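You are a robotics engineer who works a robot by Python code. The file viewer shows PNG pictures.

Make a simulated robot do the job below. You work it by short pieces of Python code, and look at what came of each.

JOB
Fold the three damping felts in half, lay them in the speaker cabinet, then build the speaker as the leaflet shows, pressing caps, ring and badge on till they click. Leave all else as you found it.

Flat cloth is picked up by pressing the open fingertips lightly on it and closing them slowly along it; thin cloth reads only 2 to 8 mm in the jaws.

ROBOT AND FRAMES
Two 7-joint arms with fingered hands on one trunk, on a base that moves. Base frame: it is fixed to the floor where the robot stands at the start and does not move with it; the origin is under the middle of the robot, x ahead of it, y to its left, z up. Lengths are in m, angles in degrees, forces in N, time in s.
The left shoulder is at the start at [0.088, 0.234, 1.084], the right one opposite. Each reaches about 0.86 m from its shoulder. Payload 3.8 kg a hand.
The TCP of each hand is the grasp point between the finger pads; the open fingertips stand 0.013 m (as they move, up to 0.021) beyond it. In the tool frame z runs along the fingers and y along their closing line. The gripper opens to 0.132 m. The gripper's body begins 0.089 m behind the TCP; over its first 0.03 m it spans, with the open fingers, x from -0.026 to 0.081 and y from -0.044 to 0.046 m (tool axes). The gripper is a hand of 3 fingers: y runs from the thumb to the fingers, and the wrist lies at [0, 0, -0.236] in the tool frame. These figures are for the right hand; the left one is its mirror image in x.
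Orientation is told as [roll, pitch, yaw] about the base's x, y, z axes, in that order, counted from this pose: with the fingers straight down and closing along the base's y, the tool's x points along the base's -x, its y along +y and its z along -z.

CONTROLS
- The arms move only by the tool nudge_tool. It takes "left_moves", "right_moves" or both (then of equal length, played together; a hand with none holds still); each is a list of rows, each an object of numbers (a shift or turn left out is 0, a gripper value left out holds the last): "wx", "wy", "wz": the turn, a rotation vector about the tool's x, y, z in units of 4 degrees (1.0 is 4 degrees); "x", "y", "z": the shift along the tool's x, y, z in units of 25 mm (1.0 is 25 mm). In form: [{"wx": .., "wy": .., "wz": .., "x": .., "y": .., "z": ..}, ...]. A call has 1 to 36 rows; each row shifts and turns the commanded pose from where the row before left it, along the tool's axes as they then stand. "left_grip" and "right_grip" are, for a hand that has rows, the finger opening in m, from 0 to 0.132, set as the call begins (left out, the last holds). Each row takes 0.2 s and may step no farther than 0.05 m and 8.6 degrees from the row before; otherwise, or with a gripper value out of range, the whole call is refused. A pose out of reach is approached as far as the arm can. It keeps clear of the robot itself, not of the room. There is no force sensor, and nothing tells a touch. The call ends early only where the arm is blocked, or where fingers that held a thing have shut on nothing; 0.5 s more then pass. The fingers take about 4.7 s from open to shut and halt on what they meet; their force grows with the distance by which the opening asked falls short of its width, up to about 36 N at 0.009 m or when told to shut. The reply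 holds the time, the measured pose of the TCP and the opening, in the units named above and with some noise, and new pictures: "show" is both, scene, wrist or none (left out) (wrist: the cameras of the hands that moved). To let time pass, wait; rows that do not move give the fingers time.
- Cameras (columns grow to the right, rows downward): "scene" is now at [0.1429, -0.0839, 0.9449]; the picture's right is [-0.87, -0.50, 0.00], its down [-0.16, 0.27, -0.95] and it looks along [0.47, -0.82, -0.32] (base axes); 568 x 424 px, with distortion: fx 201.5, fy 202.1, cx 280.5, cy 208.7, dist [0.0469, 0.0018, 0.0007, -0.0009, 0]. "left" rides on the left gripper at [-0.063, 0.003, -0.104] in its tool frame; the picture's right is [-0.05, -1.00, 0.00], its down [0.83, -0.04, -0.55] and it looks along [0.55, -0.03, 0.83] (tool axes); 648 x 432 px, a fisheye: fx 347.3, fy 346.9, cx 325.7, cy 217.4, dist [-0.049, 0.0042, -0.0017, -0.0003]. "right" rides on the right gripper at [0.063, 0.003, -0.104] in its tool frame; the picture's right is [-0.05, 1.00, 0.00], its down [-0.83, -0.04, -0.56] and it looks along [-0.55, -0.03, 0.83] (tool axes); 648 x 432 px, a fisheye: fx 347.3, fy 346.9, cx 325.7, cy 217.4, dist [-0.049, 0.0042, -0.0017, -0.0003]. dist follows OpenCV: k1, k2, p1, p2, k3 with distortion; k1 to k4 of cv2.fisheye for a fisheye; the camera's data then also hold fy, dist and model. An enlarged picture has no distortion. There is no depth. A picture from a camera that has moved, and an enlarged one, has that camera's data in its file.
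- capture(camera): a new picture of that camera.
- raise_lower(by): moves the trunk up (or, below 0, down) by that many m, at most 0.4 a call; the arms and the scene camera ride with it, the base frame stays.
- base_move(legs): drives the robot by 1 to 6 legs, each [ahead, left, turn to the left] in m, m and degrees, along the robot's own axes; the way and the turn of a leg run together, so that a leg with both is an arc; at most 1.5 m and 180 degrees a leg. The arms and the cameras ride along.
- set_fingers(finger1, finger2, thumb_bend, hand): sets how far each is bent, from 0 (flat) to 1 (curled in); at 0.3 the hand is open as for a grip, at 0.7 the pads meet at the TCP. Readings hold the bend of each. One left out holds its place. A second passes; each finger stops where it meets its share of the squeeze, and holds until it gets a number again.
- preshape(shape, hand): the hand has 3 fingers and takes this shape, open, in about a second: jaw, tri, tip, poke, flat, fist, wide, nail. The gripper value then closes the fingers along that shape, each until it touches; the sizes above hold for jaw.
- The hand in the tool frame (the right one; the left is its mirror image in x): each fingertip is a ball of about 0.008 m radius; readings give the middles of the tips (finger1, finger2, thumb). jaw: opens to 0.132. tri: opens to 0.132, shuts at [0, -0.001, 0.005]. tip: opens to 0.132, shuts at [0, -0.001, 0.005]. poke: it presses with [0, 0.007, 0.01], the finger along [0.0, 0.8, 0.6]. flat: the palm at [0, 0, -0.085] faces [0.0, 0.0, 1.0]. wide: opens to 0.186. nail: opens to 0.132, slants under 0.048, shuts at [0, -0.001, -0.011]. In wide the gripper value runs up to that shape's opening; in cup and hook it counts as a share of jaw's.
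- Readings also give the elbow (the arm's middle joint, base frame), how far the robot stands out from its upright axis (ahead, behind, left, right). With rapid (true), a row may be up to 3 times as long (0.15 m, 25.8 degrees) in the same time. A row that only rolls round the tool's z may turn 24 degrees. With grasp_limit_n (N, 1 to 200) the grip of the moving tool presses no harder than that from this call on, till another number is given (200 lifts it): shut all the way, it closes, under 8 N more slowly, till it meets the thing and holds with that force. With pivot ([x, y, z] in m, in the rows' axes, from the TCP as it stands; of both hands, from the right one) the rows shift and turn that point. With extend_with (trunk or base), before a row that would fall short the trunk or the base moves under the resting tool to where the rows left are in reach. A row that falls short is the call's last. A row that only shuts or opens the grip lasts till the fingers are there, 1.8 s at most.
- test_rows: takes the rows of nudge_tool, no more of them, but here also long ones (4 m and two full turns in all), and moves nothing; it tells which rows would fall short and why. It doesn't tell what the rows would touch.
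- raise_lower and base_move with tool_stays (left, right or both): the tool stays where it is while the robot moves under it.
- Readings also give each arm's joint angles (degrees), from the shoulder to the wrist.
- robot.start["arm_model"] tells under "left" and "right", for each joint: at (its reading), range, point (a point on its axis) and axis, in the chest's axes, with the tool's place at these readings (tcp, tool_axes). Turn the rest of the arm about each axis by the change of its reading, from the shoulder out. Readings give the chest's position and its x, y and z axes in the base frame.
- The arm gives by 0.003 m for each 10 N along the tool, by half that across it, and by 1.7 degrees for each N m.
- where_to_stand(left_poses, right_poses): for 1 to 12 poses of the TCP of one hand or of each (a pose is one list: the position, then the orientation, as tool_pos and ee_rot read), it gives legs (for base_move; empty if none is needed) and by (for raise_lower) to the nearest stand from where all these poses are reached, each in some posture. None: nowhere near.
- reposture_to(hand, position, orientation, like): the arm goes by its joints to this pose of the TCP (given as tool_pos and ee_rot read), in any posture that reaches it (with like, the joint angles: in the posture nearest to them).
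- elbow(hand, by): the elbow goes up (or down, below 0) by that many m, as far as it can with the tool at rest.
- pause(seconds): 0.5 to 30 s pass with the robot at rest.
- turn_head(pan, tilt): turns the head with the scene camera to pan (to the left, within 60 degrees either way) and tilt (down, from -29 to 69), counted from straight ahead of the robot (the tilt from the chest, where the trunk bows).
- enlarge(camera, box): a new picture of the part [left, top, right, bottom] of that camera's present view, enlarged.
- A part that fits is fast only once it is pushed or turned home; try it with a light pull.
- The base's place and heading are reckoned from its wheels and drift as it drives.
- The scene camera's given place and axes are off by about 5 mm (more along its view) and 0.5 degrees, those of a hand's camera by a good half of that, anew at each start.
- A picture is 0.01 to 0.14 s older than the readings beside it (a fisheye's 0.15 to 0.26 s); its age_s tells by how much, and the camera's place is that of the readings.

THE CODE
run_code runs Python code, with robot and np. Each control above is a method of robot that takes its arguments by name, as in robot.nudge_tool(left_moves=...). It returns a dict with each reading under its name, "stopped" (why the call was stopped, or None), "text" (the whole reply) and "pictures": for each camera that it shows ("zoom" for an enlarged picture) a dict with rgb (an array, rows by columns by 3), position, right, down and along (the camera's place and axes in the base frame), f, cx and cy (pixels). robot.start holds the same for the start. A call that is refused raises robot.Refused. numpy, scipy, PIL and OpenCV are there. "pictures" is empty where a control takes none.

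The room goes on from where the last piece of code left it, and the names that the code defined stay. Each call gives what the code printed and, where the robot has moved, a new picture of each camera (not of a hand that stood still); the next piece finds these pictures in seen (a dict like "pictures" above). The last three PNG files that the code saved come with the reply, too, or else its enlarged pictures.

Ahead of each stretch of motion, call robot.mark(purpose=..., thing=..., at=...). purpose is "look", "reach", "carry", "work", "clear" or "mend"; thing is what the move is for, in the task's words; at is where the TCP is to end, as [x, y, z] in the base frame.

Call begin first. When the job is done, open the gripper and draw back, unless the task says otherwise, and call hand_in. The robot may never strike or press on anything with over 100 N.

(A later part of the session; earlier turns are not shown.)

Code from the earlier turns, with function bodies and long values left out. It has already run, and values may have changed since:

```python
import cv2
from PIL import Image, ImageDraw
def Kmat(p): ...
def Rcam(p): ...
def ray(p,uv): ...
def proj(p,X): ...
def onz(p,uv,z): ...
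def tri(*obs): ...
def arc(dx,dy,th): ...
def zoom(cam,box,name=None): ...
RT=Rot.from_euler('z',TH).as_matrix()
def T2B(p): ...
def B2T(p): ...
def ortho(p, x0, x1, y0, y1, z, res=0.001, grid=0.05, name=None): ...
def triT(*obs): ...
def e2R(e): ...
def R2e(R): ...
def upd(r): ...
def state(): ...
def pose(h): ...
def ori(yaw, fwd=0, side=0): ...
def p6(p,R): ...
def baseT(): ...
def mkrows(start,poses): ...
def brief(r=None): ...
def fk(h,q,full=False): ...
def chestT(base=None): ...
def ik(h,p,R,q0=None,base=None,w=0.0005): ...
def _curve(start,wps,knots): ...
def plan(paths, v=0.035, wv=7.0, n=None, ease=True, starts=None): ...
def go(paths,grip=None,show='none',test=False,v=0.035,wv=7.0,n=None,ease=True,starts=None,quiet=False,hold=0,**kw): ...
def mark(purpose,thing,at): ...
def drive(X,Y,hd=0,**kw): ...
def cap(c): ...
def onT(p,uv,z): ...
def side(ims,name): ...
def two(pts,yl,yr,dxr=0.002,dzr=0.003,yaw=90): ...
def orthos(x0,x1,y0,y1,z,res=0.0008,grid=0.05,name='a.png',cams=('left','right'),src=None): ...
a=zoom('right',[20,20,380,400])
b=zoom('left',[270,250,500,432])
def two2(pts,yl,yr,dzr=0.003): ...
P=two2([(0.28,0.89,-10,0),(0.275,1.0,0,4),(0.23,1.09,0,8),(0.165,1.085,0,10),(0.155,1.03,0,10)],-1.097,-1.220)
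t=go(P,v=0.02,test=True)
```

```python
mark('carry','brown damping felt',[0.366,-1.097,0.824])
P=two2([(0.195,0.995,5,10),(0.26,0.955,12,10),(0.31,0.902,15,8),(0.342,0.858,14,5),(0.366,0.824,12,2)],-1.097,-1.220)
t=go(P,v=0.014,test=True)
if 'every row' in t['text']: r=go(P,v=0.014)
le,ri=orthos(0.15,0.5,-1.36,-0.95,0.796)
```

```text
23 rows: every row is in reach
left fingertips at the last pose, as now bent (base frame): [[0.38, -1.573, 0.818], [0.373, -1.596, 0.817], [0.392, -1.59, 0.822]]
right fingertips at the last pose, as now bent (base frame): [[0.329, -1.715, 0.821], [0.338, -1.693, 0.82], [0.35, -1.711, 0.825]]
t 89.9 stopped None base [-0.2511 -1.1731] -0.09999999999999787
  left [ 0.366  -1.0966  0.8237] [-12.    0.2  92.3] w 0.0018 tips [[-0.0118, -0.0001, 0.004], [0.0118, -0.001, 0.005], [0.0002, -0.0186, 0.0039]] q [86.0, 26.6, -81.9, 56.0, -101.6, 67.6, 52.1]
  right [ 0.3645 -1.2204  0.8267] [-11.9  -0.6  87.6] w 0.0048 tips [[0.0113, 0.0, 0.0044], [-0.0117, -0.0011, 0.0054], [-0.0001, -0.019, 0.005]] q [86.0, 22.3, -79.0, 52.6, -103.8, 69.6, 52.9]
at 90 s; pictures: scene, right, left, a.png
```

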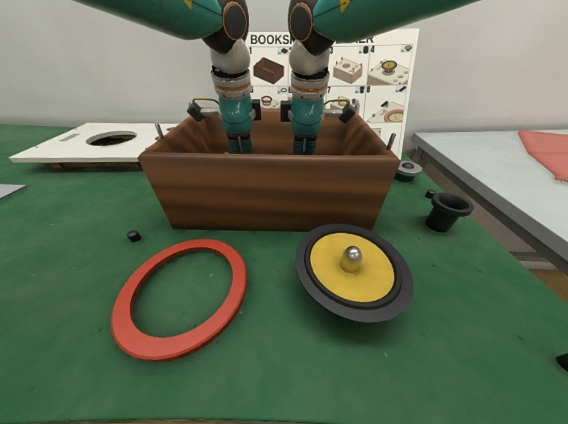

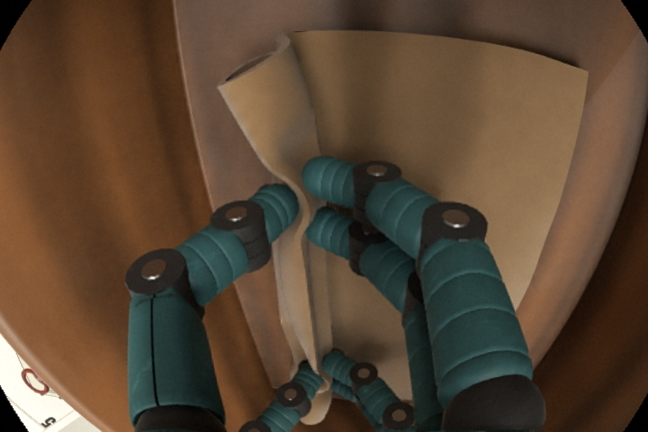

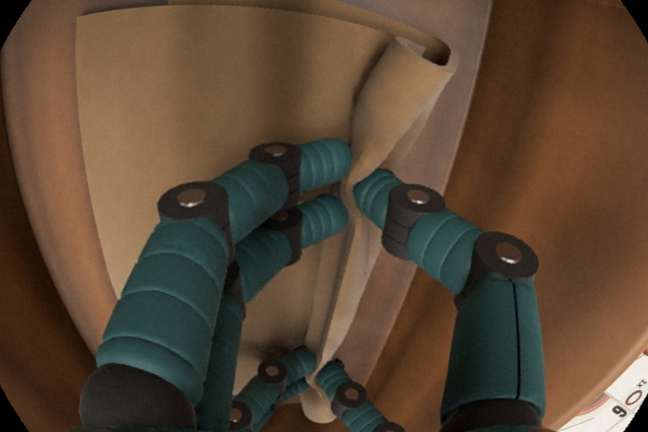

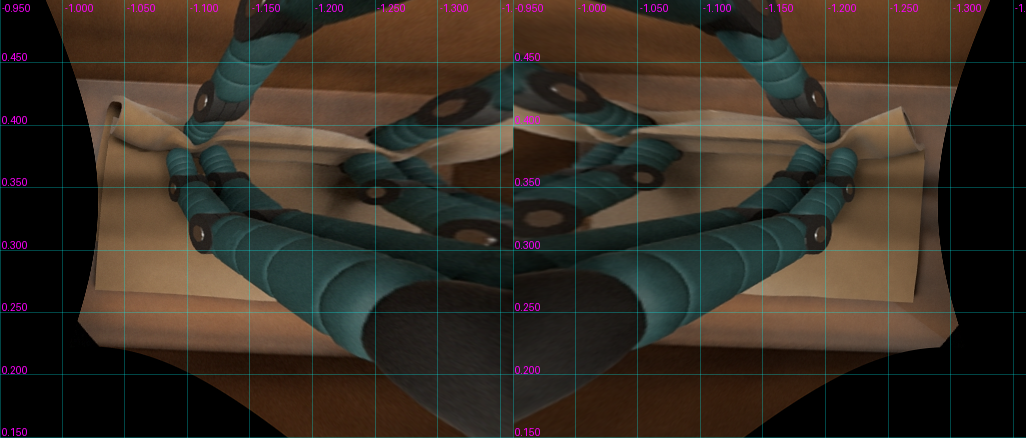

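```python
mark('clear','brown damping felt',[0.30,-1.09,1.0])
P=two2([(0.373,0.818,13,1)],-1.097,-1.220)
r=go(P,n=5,grip=0.036,quiet=True)
P=two2([(0.372,0.87,13,0),(0.35,0.94,10,0),(0.31,1.0,5,0)],-1.097,-1.220)
r=go(P,v=0.028)
le,ri=orthos(0.15,0.5,-1.36,-0.95,0.798)
```

```text
t 93.6 stopped None base [-0.2511 -1.1731] -0.09999999999999787
  left [ 0.3093 -1.0974  0.9978] [-5.4 -0.1 90. ] w 0.0372 tips [[-0.0125, 0.0267, 0.0051], [0.0114, 0.0274, 0.0058], [-0.0005, -0.0264, 0.0036]] q [98.8, 38.4, -74.8, 73.8, -88.8, 87.8, 56.0]
  right [ 0.3105 -1.2191  1.0013] [-4.8  0.  89.8] w 0.0357 tips [[0.0126, 0.0261, 0.0058], [-0.0117, 0.0256, 0.0055], [0.0002, -0.0266, 0.0038]] q [98.8, 33.1, -71.8, 69.0, -90.7, 90.5, 56.7]
at 94 s; pictures: scene, right, left, a.png
```

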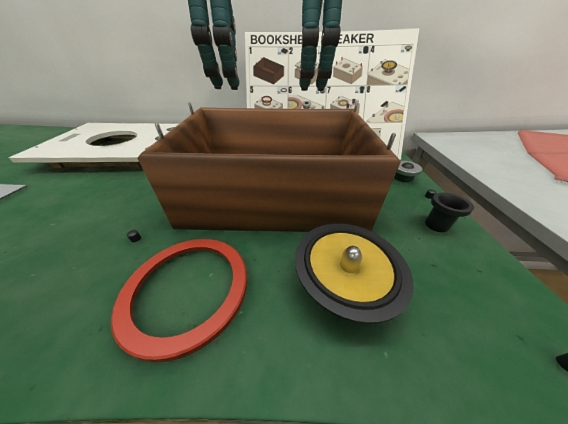

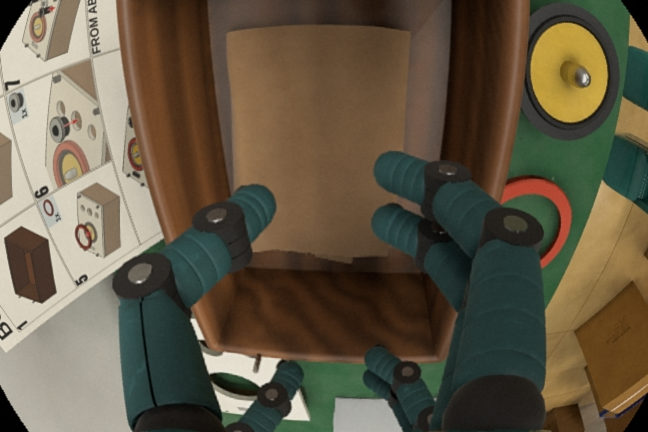

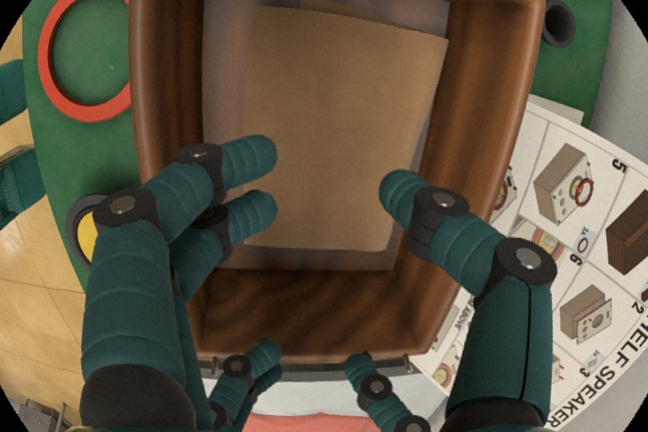

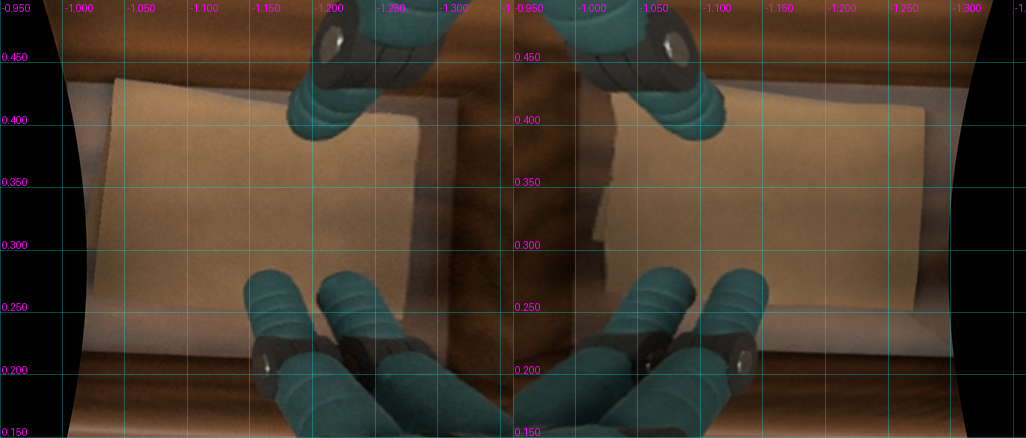

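```python
a=zoom('right',[230,220,420,290]);b=zoom('left',[240,0,460,70]);c=zoom('left',[230,215,410,285]);side([a['rgb'],b['rgb'],c['rgb']],'a.png');Z8=(a,b,c)
```

```text
at 94 s; pictures: a.png
```

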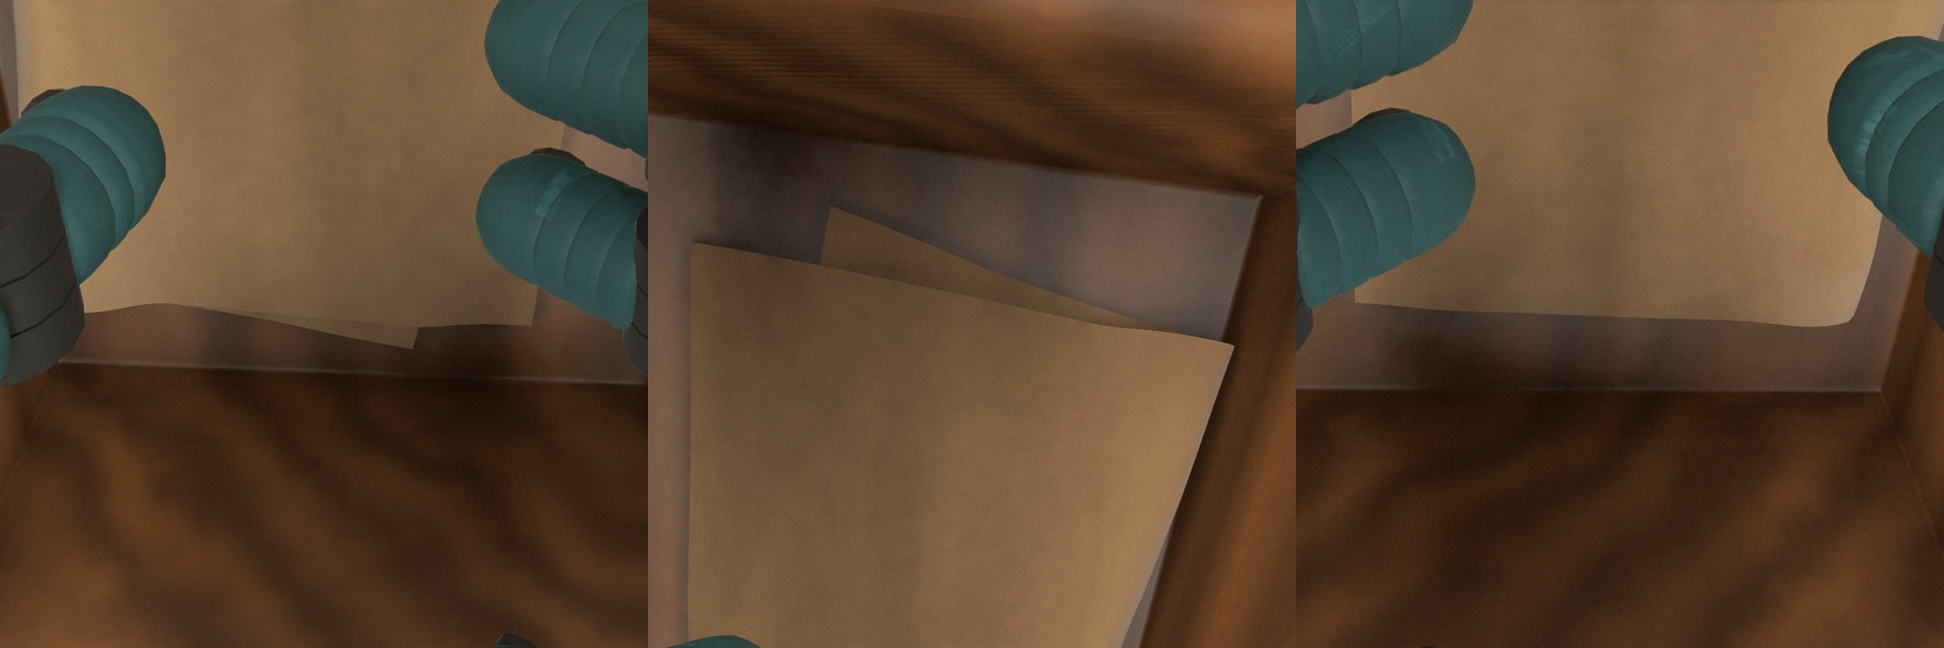

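```python
a,b,c=Z8
print(triT((a,(413,348)),(b,(183,207))),triT((a,(532,325)),(b,(44,243))))
print(onT(b,(612,195),0.79),onT(c,(585,390),0.79))
def toolpt(h,p,uv,x=None,z=None):
    o,v=ray(p,uv); P,R=pose(h); o=R.T@(B2T(o)-P); v=R.T@(v@RT)
    return o+v*((x-o[0])/v[0] if x is not None else (z-o[2])/v[2])
print('PIP',toolpt('left',le,(122,207),x=-0.022),toolpt('left',le,(95,210),x=-0.022),toolpt('left',le,(82,300),x=-0.012),toolpt('left',le,(557,262),x=-0.010),toolpt('left',le,(525,262),x=-0.010))
print('DIP',toolpt('left',le,(199,157),x=-0.021))
ri0=ri
for uv in [(411,33),(409,80),(405,140)]: print(onT(ri,uv,0.796))
for uv in [(254,8),(248,60),(245,130),(243,243)]: print(onT(le,uv,0.796))
```

```text
(array([ 0.3061, -1.0137,  0.8   ]), [0.0015, 0.0015]) (array([ 0.265 , -1.0246,  0.7997]), [0.0012, 0.0012])
[ 0.4389 -1.0023  0.79  ] [ 0.4264 -1.3232  0.79  ]
PIP [-0.022   0.0517 -0.0416] [-0.022   0.0596 -0.0435] [-0.012   0.0553 -0.0645] [-0.01   -0.0666 -0.0424] [-0.01   -0.054  -0.0421]
DIP [-0.021   0.0408 -0.0103]
[ 0.2508 -1.2677  0.796 ]
[ 0.2527 -1.2235  0.796 ]
[ 0.255  -1.1645  0.796 ]
[ 0.2634 -1.0263  0.796 ]
[ 0.2589 -1.074   0.796 ]
[ 0.2549 -1.1406  0.796 ]
[ 0.244  -1.2722  0.796 ]
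at 94 s; pictures: none, as the robot has not moved
```

```python
def enh(I,lo=2,hi=98,sig=25):
    a=np.asarray(I.convert('L')).astype(np.float32); a=cv2.GaussianBlur(a,(0,0),1.5); b=cv2.GaussianBlur(a,(0,0),sig); d=(a-b)/(b+5)
    return Image.fromarray(np.clip(128+d*1500,0,255).astype(np.uint8)).convert('RGB')
zr=zoom('right',[215,0,430,215]); zl=zoom('left',[225,0,460,270])
ims=[ortho(p,0.22,0.45,-1.31,-0.99,0.799,res=0.0005,grid=0) for p in (zl,zr)]
side([enh(i) for i in ims],'a.png'); side([ortho(p,0.22,0.45,-1.31,-0.99,0.799,res=0.0005,grid=0.025) for p in (zl,zr)],'b.png')
```

```text
at 94 s; pictures: a.png, b.png
```

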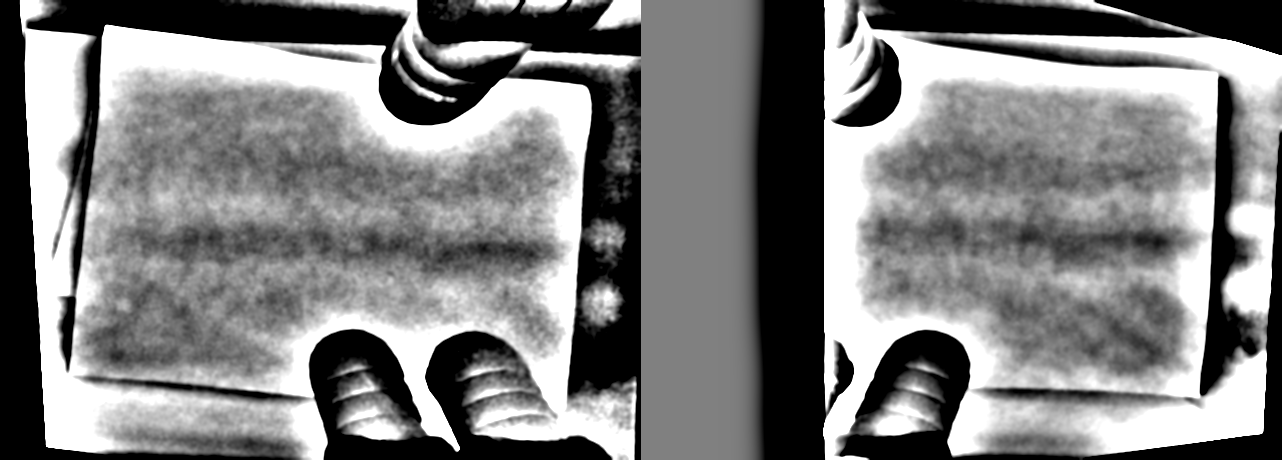

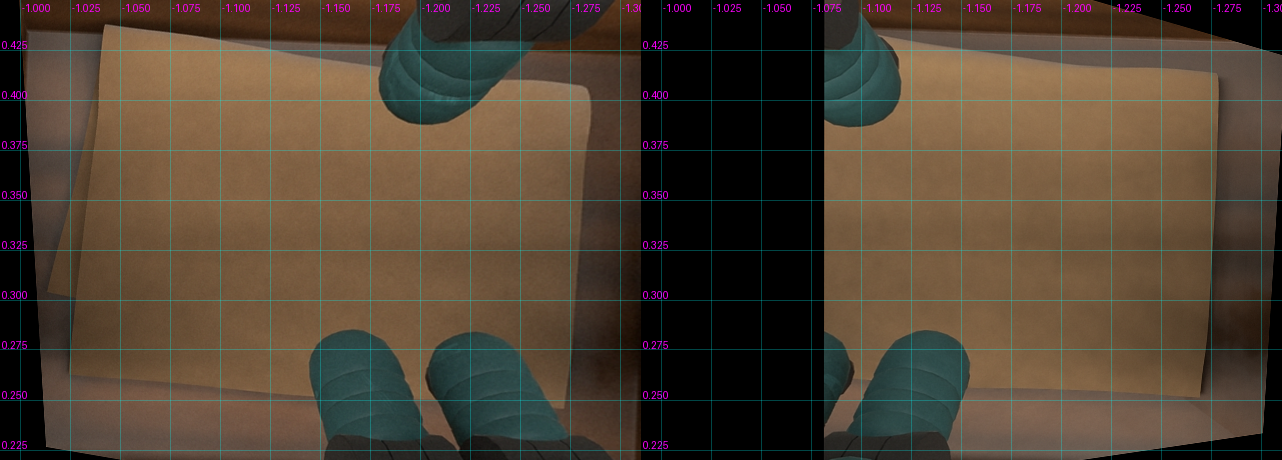

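```python
mark('reach','grey damping felt',[0.035,-0.415,0.794])
r=drive(-0.268,-0.485)
```

```text
t 99.9 stopped None base [-0.2689 -0.4821] 0.0
  left [ 0.2906 -0.4052  0.9983] [-5.4 -0.1 89.9] w 0.0372 tips [[-0.0125, 0.0267, 0.0051], [0.0114, 0.0274, 0.0058], [-0.0005, -0.0264, 0.0036]] q [98.8, 38.4, -74.8, 73.8, -88.7, 87.9, 55.9]
  right [ 0.2917 -0.5271  1.001 ] [-4.8  0.1 89.7] w 0.0357 tips [[0.0126, 0.0261, 0.0058], [-0.0117, 0.0256, 0.0055], [0.0002, -0.0266, 0.0038]] q [98.8, 33.0, -71.8, 68.9, -90.7, 90.5, 56.7]
at 100 s; pictures: scene, right, left
```

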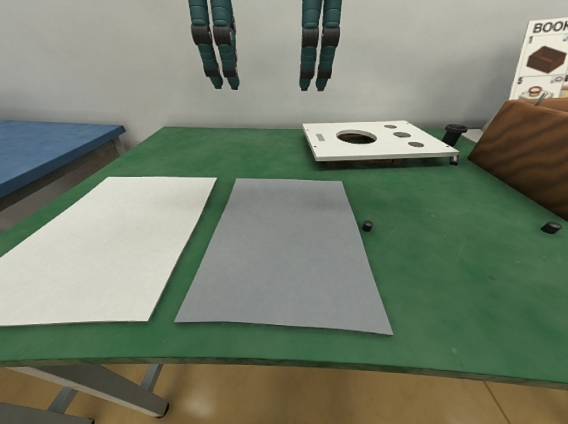

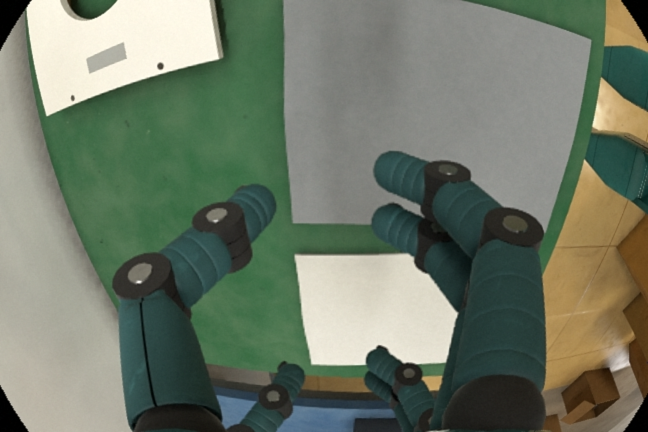

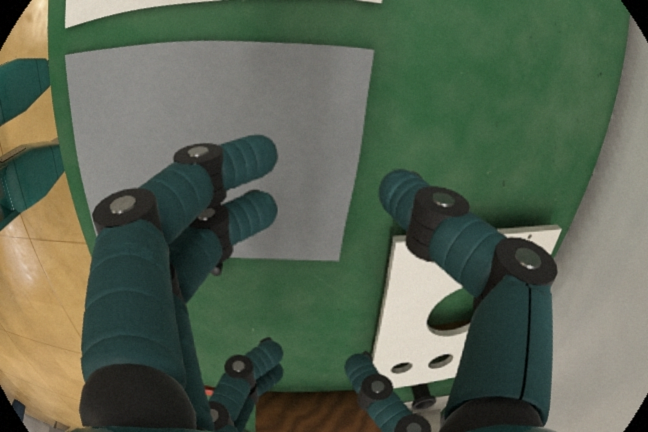

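```python
S9=dict(seen);sc,le,ri=seen['scene'],seen['left'],seen['right']
print('sc',[onT(sc,uv,0.782) for uv in [(175,322),(392.5,333.5),(236,178.5),(342,181.5)]])
print('le',[onT(le,uv,0.782) for uv in [(66,55),(373,50),(340,260)]])
print('ri',[onT(ri,uv,0.783) for uv in [(591,40),(293,223)]])
orthos(-0.03,0.38,-0.68,-0.28,0.782,cams=('scene','left','right'),src=S9);
```

```text
sc [array([ 0.0296, -0.3561,  0.782 ]), array([ 0.0179, -0.6083,  0.782 ]), array([ 0.3514, -0.3723,  0.782 ]), array([ 0.3382, -0.6269,  0.782 ])]
le [array([ 0.0362, -0.3499,  0.782 ]), array([ 0.3521, -0.3715,  0.782 ]), array([ 0.3384, -0.6199,  0.782 ])]
ri [array([ 0.0247, -0.5999,  0.783 ]), array([ 0.3566, -0.3678,  0.783 ])]
at 100 s; pictures: a.png
```

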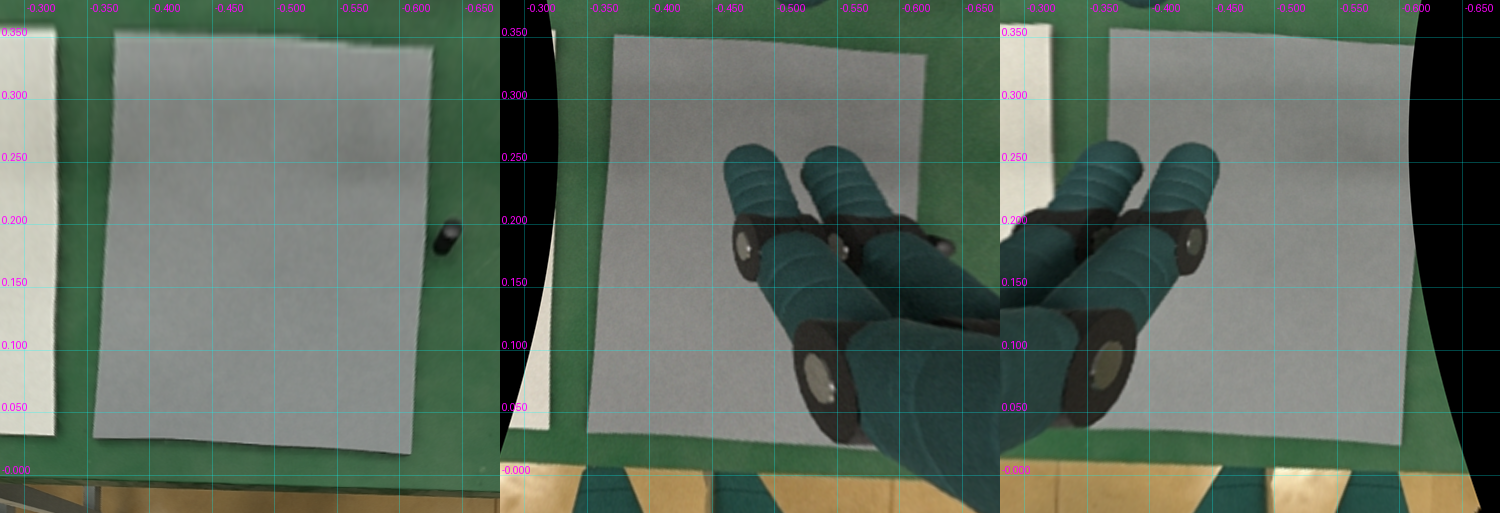

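```python
P={'left':[([0.12,-0.406,0.90],ori(88,0)),([0.047,-0.407,0.825],ori(87,1)),([0.044,-0.407,0.7925],ori(87,1))],'right':[([0.118,-0.540,0.903],ori(88,0)),([0.043,-0.545,0.828],ori(87,1)),([0.040,-0.545,0.7955],ori(87,1))]}
def foldpath(l0,r0,l1,r1,yaw):
    # l0,r0: pinch xy; l1,r1: end xy
    out={}
    for h,a,b,dz in (('left',l0,l1,0),('right',r0,r1,0.003)):
        a=np.array(a);b=np.array(b)
        out[h]=[(list(a+(b-a)*f)+[z+dz],ori(yaw,t)) for f,z,t in ((0.11,0.858,0),(0.36,0.912,0),(0.59,0.922,0),(0.81,0.875,0),(1.0,0.806,0))]
    return out
F=foldpath((0.044,-0.407),(0.040,-0.545),(0.312,-0.426),(0.309,-0.564),87)
allp={h:P[h]+F[h]+[([0.345,F[h][-1][0][1],0.80],ori(87,2))] for h in P}
t=go(allp,test=True,v=0.04)
```

```text
21 rows: every row is in reach
left fingertips at the last pose, as now bent (base frame): [[0.555, -0.925, 0.794], [0.545, -0.947, 0.794], [0.599, -0.956, 0.797]]
right fingertips at the last pose, as now bent (base frame): [[0.5, -1.077, 0.793], [0.51, -1.055, 0.794], [0.555, -1.086, 0.797]]
at 100 s; pictures: scene
```

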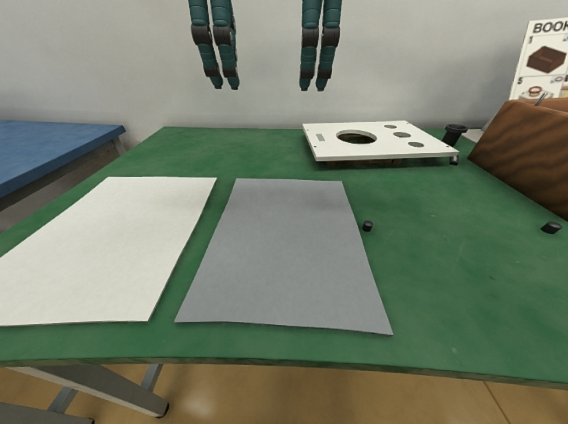

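```python
r=go(P,v=0.028,grip=0.031)
```

```text
t 103.3 stopped None base [-0.269  -0.4824] 0.0
  left [ 0.0439 -0.4077  0.7942] [-1.2  0.  87.3] w 0.0306 tips [[-0.0116, 0.0242, 0.0056], [0.0116, 0.0241, 0.0049], [-0.0006, -0.024, 0.0043]] q [77.0, 42.0, -88.4, 120.6, -113.8, 76.6, 95.2]
  right [ 0.0402 -0.5452  0.7973] [-1.2  0.1 86.9] w 0.0306 tips [[0.0119, 0.0224, 0.006], [-0.0122, 0.0244, 0.0061], [0.0003, -0.0241, 0.0033]] q [75.3, 40.0, -85.8, 120.3, -114.3, 79.8, 101.4]
at 103 s; pictures: scene, right, left
```

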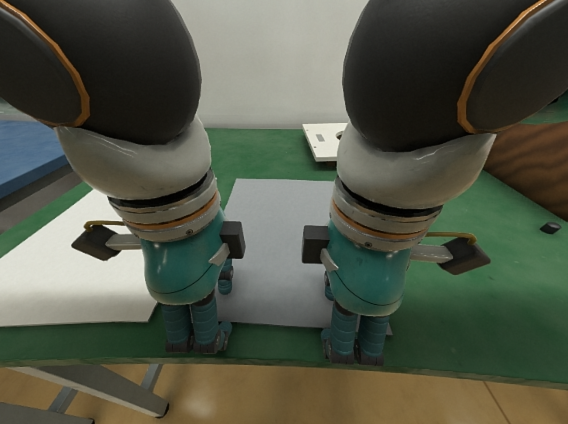

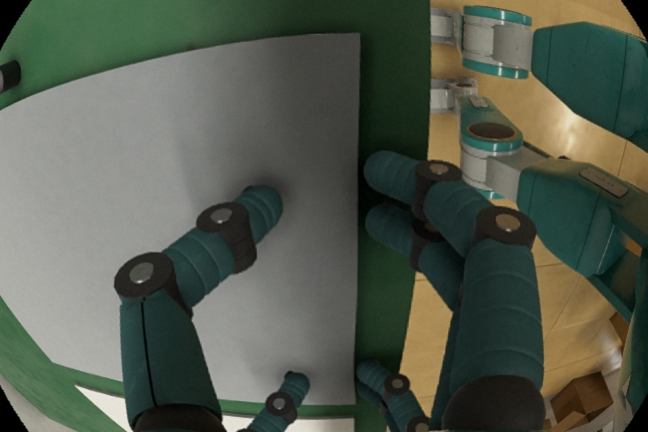

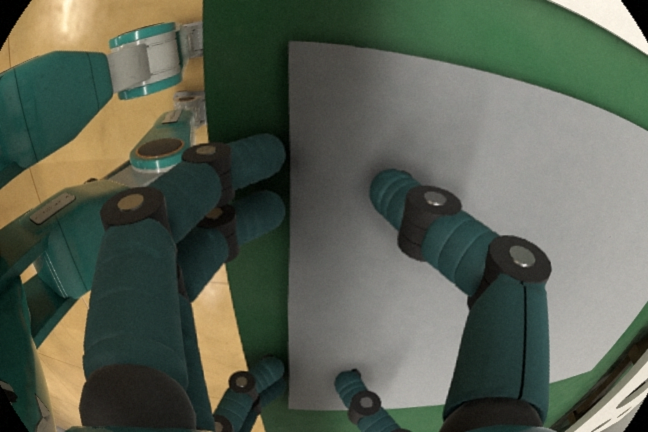

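```python
def pinch(hs=('left','right'),lim=7):
    a={h+'_moves':[dict(z=0)] for h in hs}; a.update({h+'_grip':0.0 for h in hs})
    r=upd(robot.nudge_tool(**a,grasp_limit_n=lim)); brief(); return r
r=pinch()
a=zoom('left',[230,110,430,280]);b=zoom('right',[230,110,430,280]);side([a['rgb'],b['rgb']],'b.png')
if min(r['left_gripper_width'],r['right_gripper_width'])>0.003:
    mark('work','grey damping felt',[0.312,-0.426,0.806])
    F=foldpath((0.044,-0.407),(0.040,-0.545),(0.312,-0.426),(0.309,-0.564),87)
    for h in F: F[h]=[([p[0],p[1],p[2]+0.0015],R) for p,R in F[h]]
    r=go(F,v=0.02)
    le,ri=orthos(0.1,0.42,-0.68,-0.30,0.783)
```

```text
t 105.4 stopped None base [-0.2689 -0.4823] 0.0
  left [ 0.0465 -0.4081  0.7942] [-1.5  0.1 87.3] w 0.0054 tips [[-0.0126, -0.0013, 0.0041], [0.0117, -0.0015, 0.0032], [-0.0005, -0.0182, 0.0039]] q [77.1, 42.1, -88.3, 120.6, -114.0, 76.6, 95.3]
  right [ 0.0422 -0.5448  0.7969] [-1.4  0.  86.9] w 0.0057 tips [[0.0127, -0.0017, 0.0043], [-0.0115, -0.0008, 0.0036], [0.0001, -0.019, 0.0033]] q [75.4, 40.0, -85.7, 120.3, -114.5, 79.8, 101.4]
STOPPED stopped in row 13 (left hand): the held thing left the tool; the commanded pose is now the measured one
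t 108.2 stopped stopped in row 13 (left hand): the held thing left the tool; the commanded pose is now the measured one base [-0.2689 -0.4823] 0.0
  left [ 0.1996 -0.4186  0.9197] [ 0.7 -0.4 86.7] w 0.0 tips [[-0.012, 0.0017, 0.0037], [0.0124, 0.0018, 0.0055], [-0.0003, -0.0066, 0.0034]] q [91.2, 40.4, -77.3, 91.8, -90.1, 84.7, 66.8]
  right [ 0.1967 -0.5566  0.9245] [ 0.5 -0.1 87.1] w 0.0015 tips [[0.0127, -0.0017, 0.0043], [-0.0115, -0.0008, 0.0036], [-0.0002, -0.0177, 0.0043]] q [88.3, 42.5, -73.1, 94.3, -92.0, 87.1, 72.7]
at 109 s; pictures: scene, right, left, b.png, a.png
```

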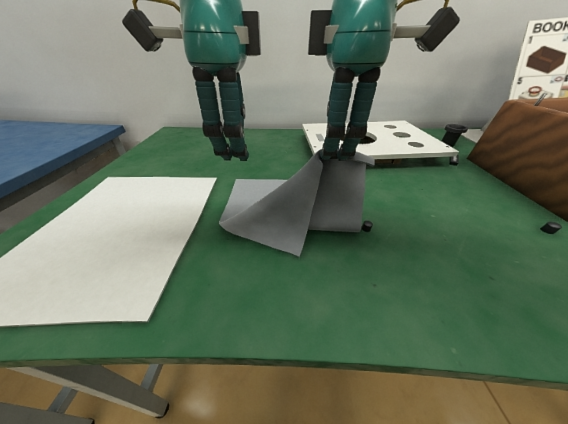

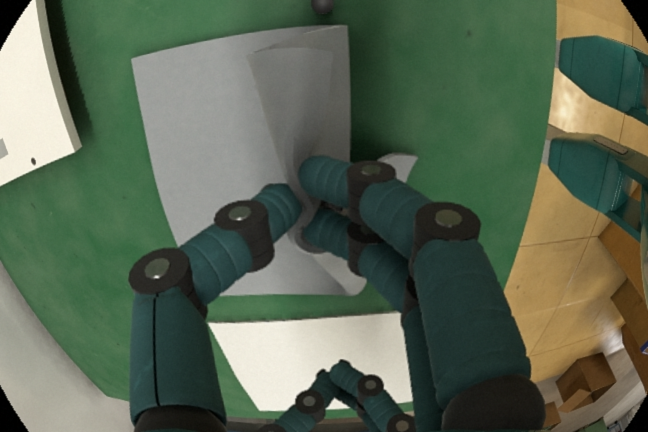

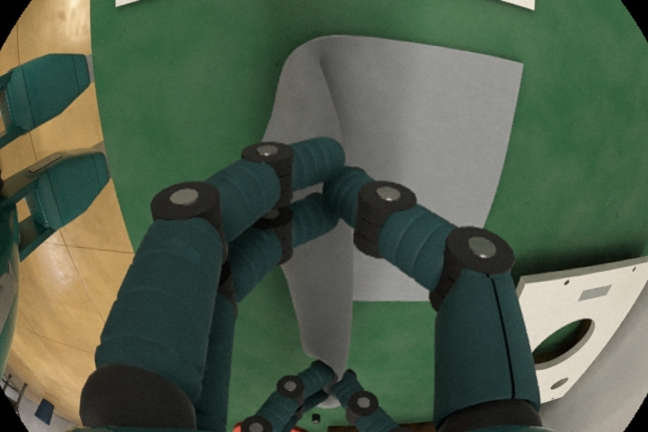

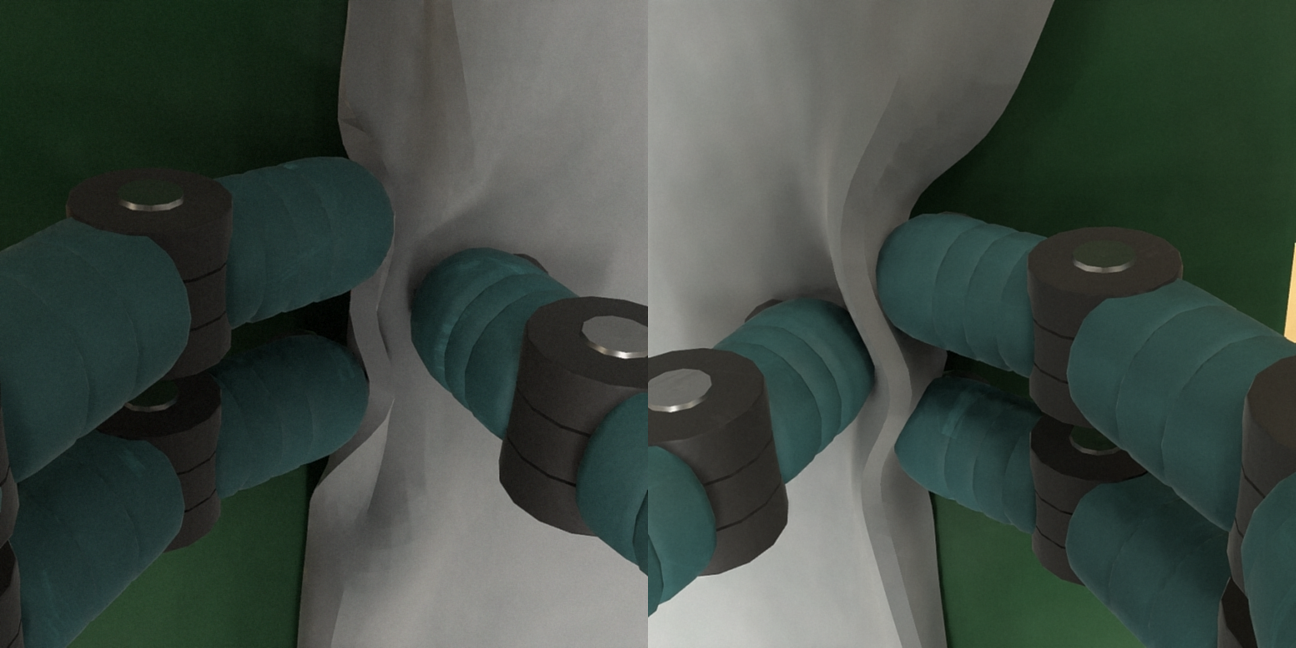

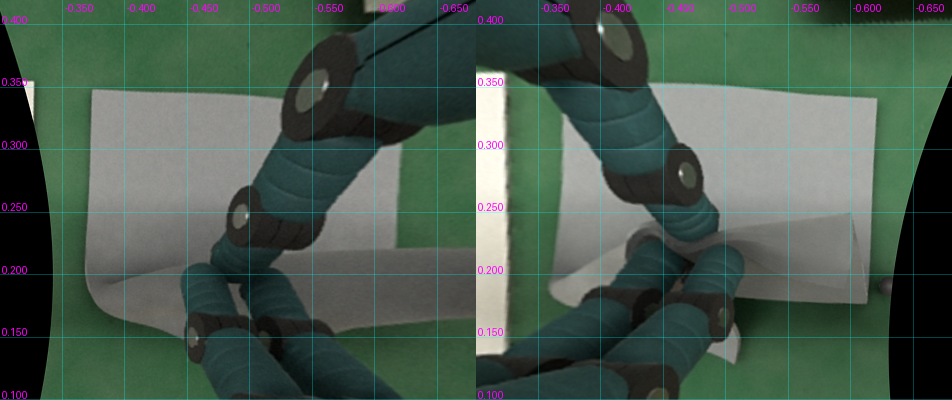

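```python
mark('mend','grey damping felt',[0.14,-0.45,0.88])
P={'left':[([0.17,-0.42,0.91],ori(85)),([0.13,-0.43,0.88],ori(80))],'right':[([0.258,-0.560,0.88],ori(87)),([0.309,-0.564,0.812],ori(87))]}
r=go(P,v=0.015,grip={'left':0.036})
le,ri=orthos(0.05,0.40,-0.68,-0.30,0.783)
```

```text
t 112.1 stopped None base [-0.269  -0.4824] 0.0
  left [ 0.1297 -0.4307  0.8801] [-0.1 -0.2 80.2] w 0.036 tips [[-0.0123, 0.0265, 0.0048], [0.012, 0.0264, 0.0052], [0.0001, -0.0266, 0.0046]] q [87.2, 41.1, -80.0, 106.7, -96.6, 81.3, 74.2]
  right [ 0.3084 -0.5639  0.8122] [ 0.1 -0.2 87. ] w 0.0015 tips [[0.0127, -0.0017, 0.0043], [-0.0115, -0.0008, 0.0036], [-0.0002, -0.0177, 0.0043]] q [83.5, 24.7, -76.8, 51.1, -95.9, 77.3, 46.0]
at 112 s; pictures: scene, right, left, a.png
```

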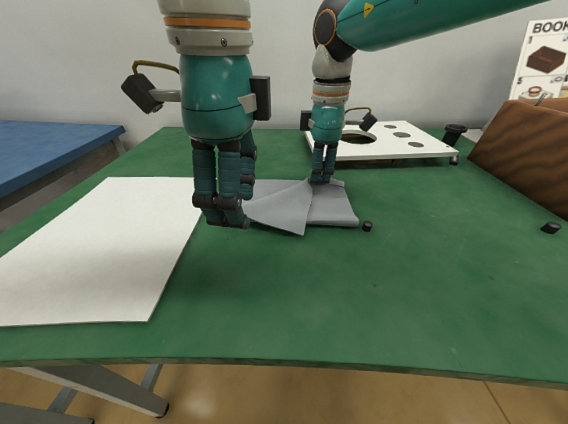

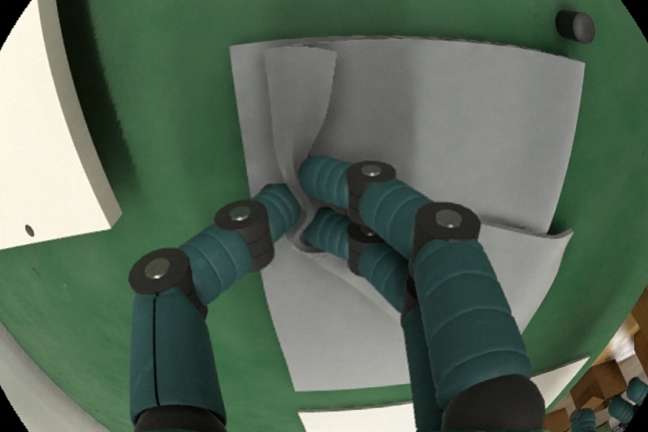

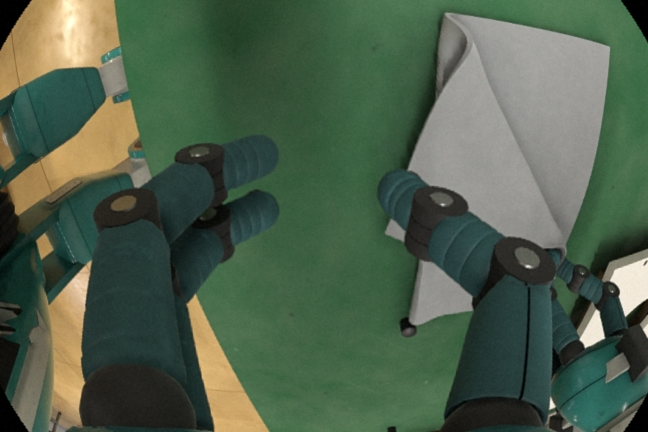

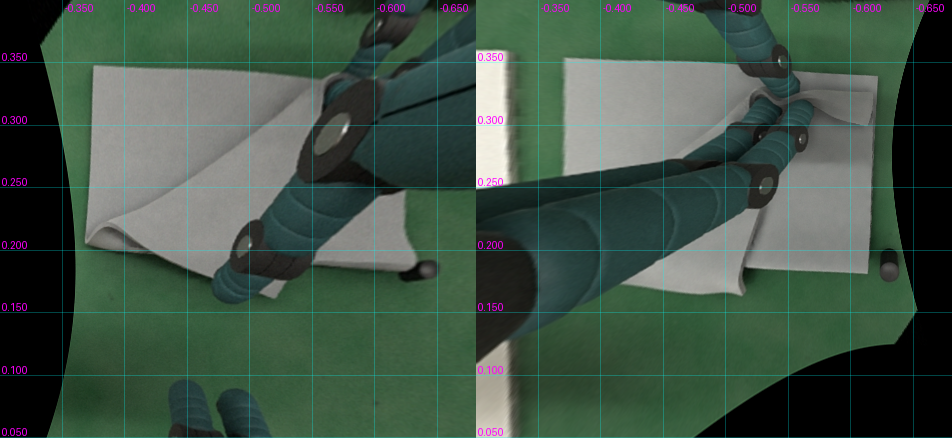

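```python
a=zoom('scene',[250,170,370,260]);b=zoom('right',[470,170,630,330]);c=zoom('left',[360,110,500,260]);side([a['rgb'],b['rgb'],c['rgb']],'a.png');Z10=(a,b,c)
```

```text
at 112 s; pictures: a.png
```

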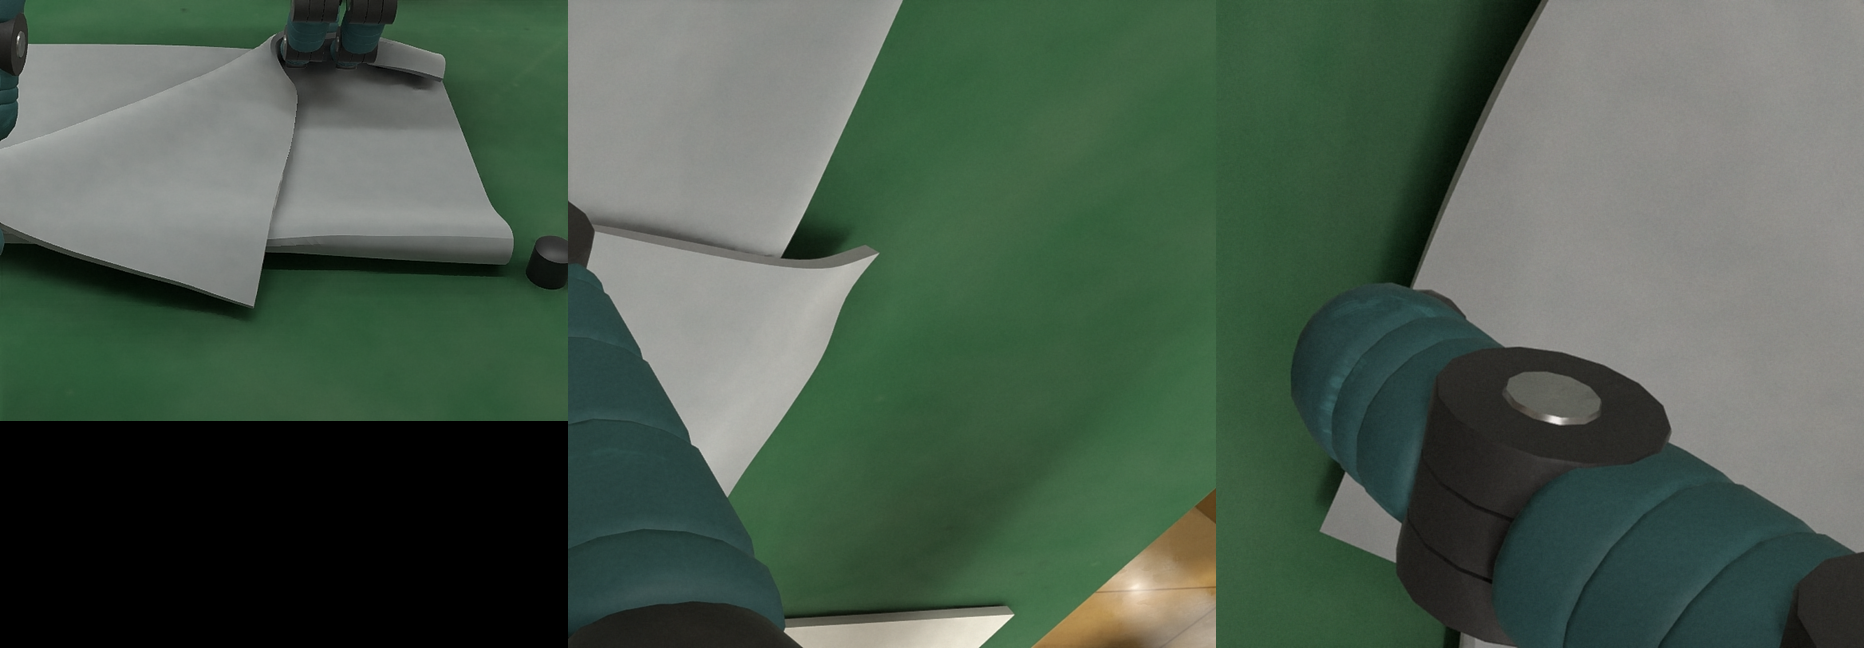

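```python
a,b,c=Z10
print('corner',triT((a,(253,305)),(b,(310,253)),(c,(104,531))))
print('cross',triT((a,(268,240)),(b,(212,262))))
print('side edge',[onT(a,uv,z) for uv,z in (((150,268),0.79),((40,240),0.795))],[onT(c,uv,0.79) for uv in ((200,285),(260,130),(328,0))])
print('crease',onT(a,(300,245),0.788),onT(a,(505,250),0.788))
P={'left':[([0.16,-0.48,0.85],ori(140)),([0.175,-0.503,0.793],ori(160)),([0.21,-0.46,0.87],ori(140)),([0.27,-0.42,0.87],ori(110)),([0.32,-0.39,0.81],ori(90))]}
t=go(P,test=True)
```

```text
corner (array([ 0.1637, -0.5176,  0.7858]), [0.0024, 0.0038, 0.0023])
cross (array([ 0.1938, -0.5246,  0.7925]), [0.0038, 0.0038])
side edge [array([ 0.1783, -0.4825,  0.79  ]), array([ 0.1881, -0.4409,  0.795 ])] [array([ 0.1776, -0.4667,  0.79  ]), array([ 0.1863, -0.4416,  0.79  ]), array([ 0.1952, -0.4234,  0.79  ])]
crease [ 0.1928 -0.5404  0.788 ] [ 0.1901 -0.6188  0.788 ]
23 rows: every row is in reach
left fingertips at the last pose, as now bent (base frame): [[0.542, -0.883, 0.805], [0.534, -0.906, 0.805], [0.588, -0.912, 0.806]]
at 112 s; pictures: scene
```

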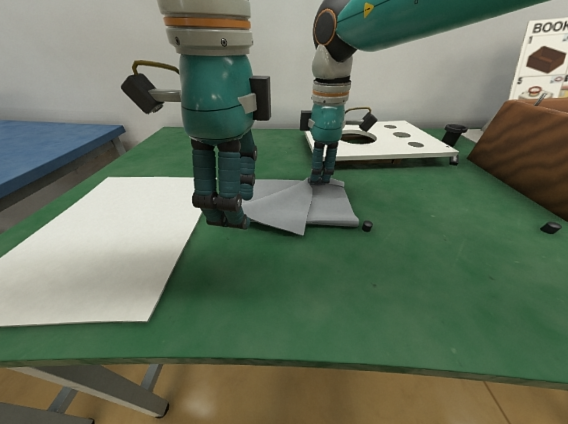

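```python
mark('mend','grey damping felt',[0.152,-0.507,0.793])
r=go({'left':[([0.16,-0.49,0.85],ori(140)),([0.176,-0.509,0.815],ori(162)),([0.176,-0.509,0.7935],ori(162))]},v=0.015,grip=0.034)
a=cap('left')
r=go({'left':[([0.151,-0.506,0.7935-0.0015+ (pose('left')[0][2]-0.7935)],ori(162))]},v=0.006)
side([a['rgb'],cap('left')['rgb']],'a.png')
```

```text
t 115.6 stopped None base [-0.269  -0.4824] 0.0
  left [ 0.1754 -0.5088  0.7953] [ -0.1  -0.1 161.7] w 0.0348 tips [[-0.0125, 0.0252, 0.004], [0.0116, 0.0249, 0.0056], [-0.0001, -0.0267, 0.0047]] q [81.4, 21.3, -80.1, 78.9, -103.8, 78.6, 146.5]
  right [ 0.3083 -0.5642  0.8128] [ 0.  -0.2 87. ] w 0.0015 tips [[0.0127, -0.0017, 0.0043], [-0.0115, -0.0008, 0.0036], [-0.0002, -0.0177, 0.0043]] q [83.4, 24.8, -76.8, 51.2, -96.0, 77.3, 46.1]
t 117.4 stopped None base [-0.269  -0.4824] 0.0
  left [ 0.1544 -0.5063  0.7941] [  0.1   0.6 162. ] w 0.0336 tips [[-0.0125, 0.0252, 0.004], [0.0116, 0.0249, 0.0056], [-0.0001, -0.0267, 0.0047]] q [80.5, 23.2, -80.7, 85.5, -105.8, 78.6, 151.6]
  right [ 0.3079 -0.5638  0.8119] [ 0.1 -0.2 87. ] w 0.0015 tips [[0.0127, -0.0017, 0.0043], [-0.012, -0.001, 0.0055], [-0.0002, -0.0177, 0.0043]] q [83.4, 24.8, -76.8, 51.2, -96.0, 77.3, 46.1]
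at 117 s; pictures: scene, left, a.png
```

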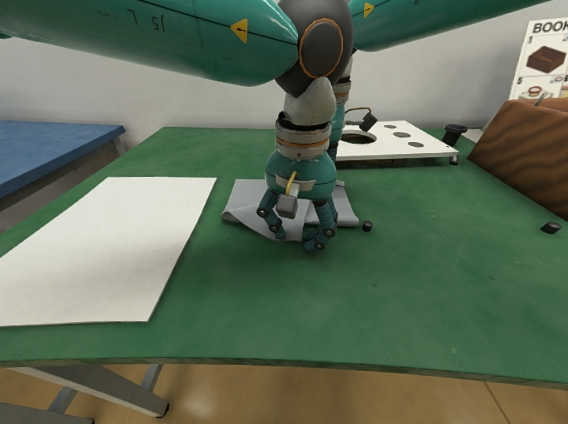

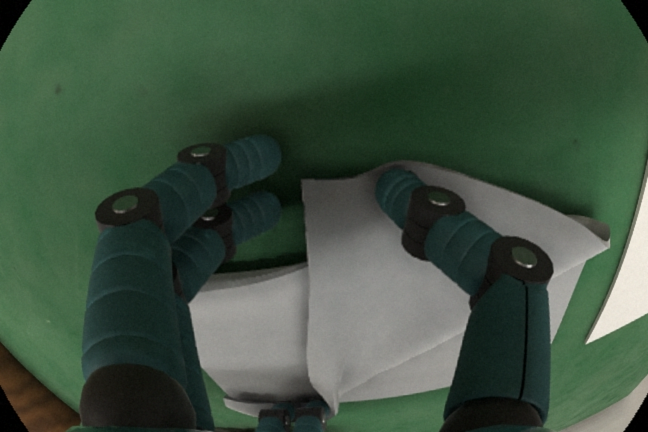

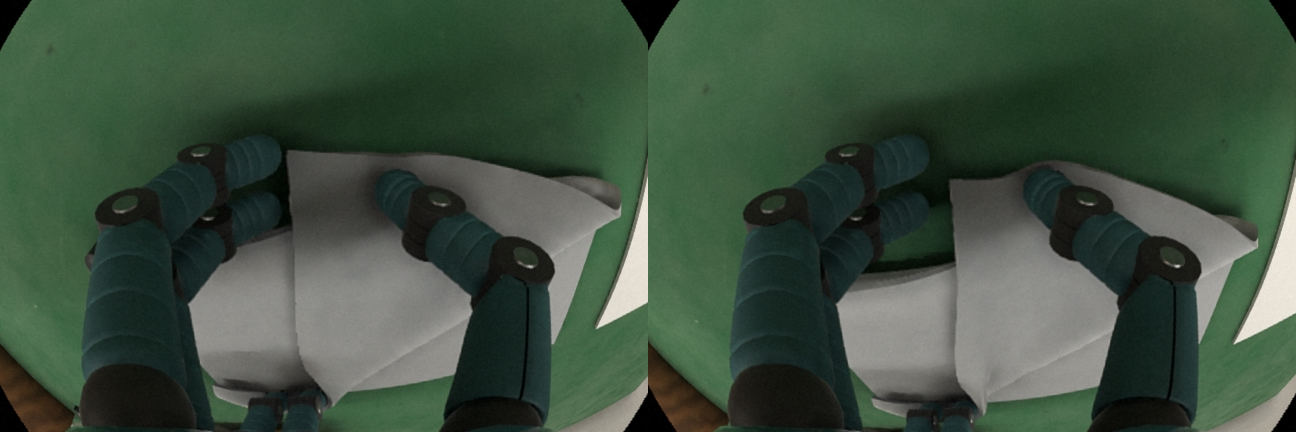

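```python
r=go({'left':[([0.157,-0.505,0.80],ori(164)),([0.167,-0.502,0.80],ori(167)),([0.167,-0.502,0.7945],ori(167))]},n=5,ease=False,grip=0.037)
a=cap('left')
r=pinch(('left',))
side([a['rgb'],zoom('left',[230,110,430,280])['rgb']],'a.png')
```

```text
t 118.8 stopped None base [-0.269  -0.4824] 0.0
  left [ 0.1643 -0.5023  0.7936] [  0.2  -0.5 167.1] w 0.0372 tips [[-0.0118, 0.0274, 0.0054], [0.0119, 0.0272, 0.0051], [-0.0006, -0.0281, 0.0048]] q [80.3, 22.9, -79.8, 82.5, -104.5, 79.0, 153.6]
  right [ 0.3086 -0.564   0.8126] [ 0.  -0.2 87. ] w 0.0015 tips [[0.0127, -0.0017, 0.0043], [-0.0118, -0.0005, 0.0043], [-0.0002, -0.0177, 0.0043]] q [83.5, 24.8, -76.8, 51.2, -96.0, 77.3, 46.1]
t 121.2 stopped None base [-0.269  -0.4824] 0.0
  left [ 0.1635 -0.5037  0.7948] [  0.5  -0.4 166.9] w 0.0 tips [[-0.0123, 0.0024, 0.0051], [0.0121, 0.0081, 0.0076], [0.0007, -0.004, 0.0058]] q [80.3, 23.1, -79.7, 82.9, -104.5, 78.8, 153.6]
  right [ 0.3081 -0.5639  0.812 ] [ 0.  -0.2 87. ] w 0.0015 tips [[0.0127, -0.0017, 0.0043], [-0.0118, -0.0005, 0.0043], [-0.0002, -0.0177, 0.0043]] q [83.4, 24.8, -76.8, 51.2, -96.0, 77.3, 46.1]
at 121 s; pictures: scene, left, a.png
```

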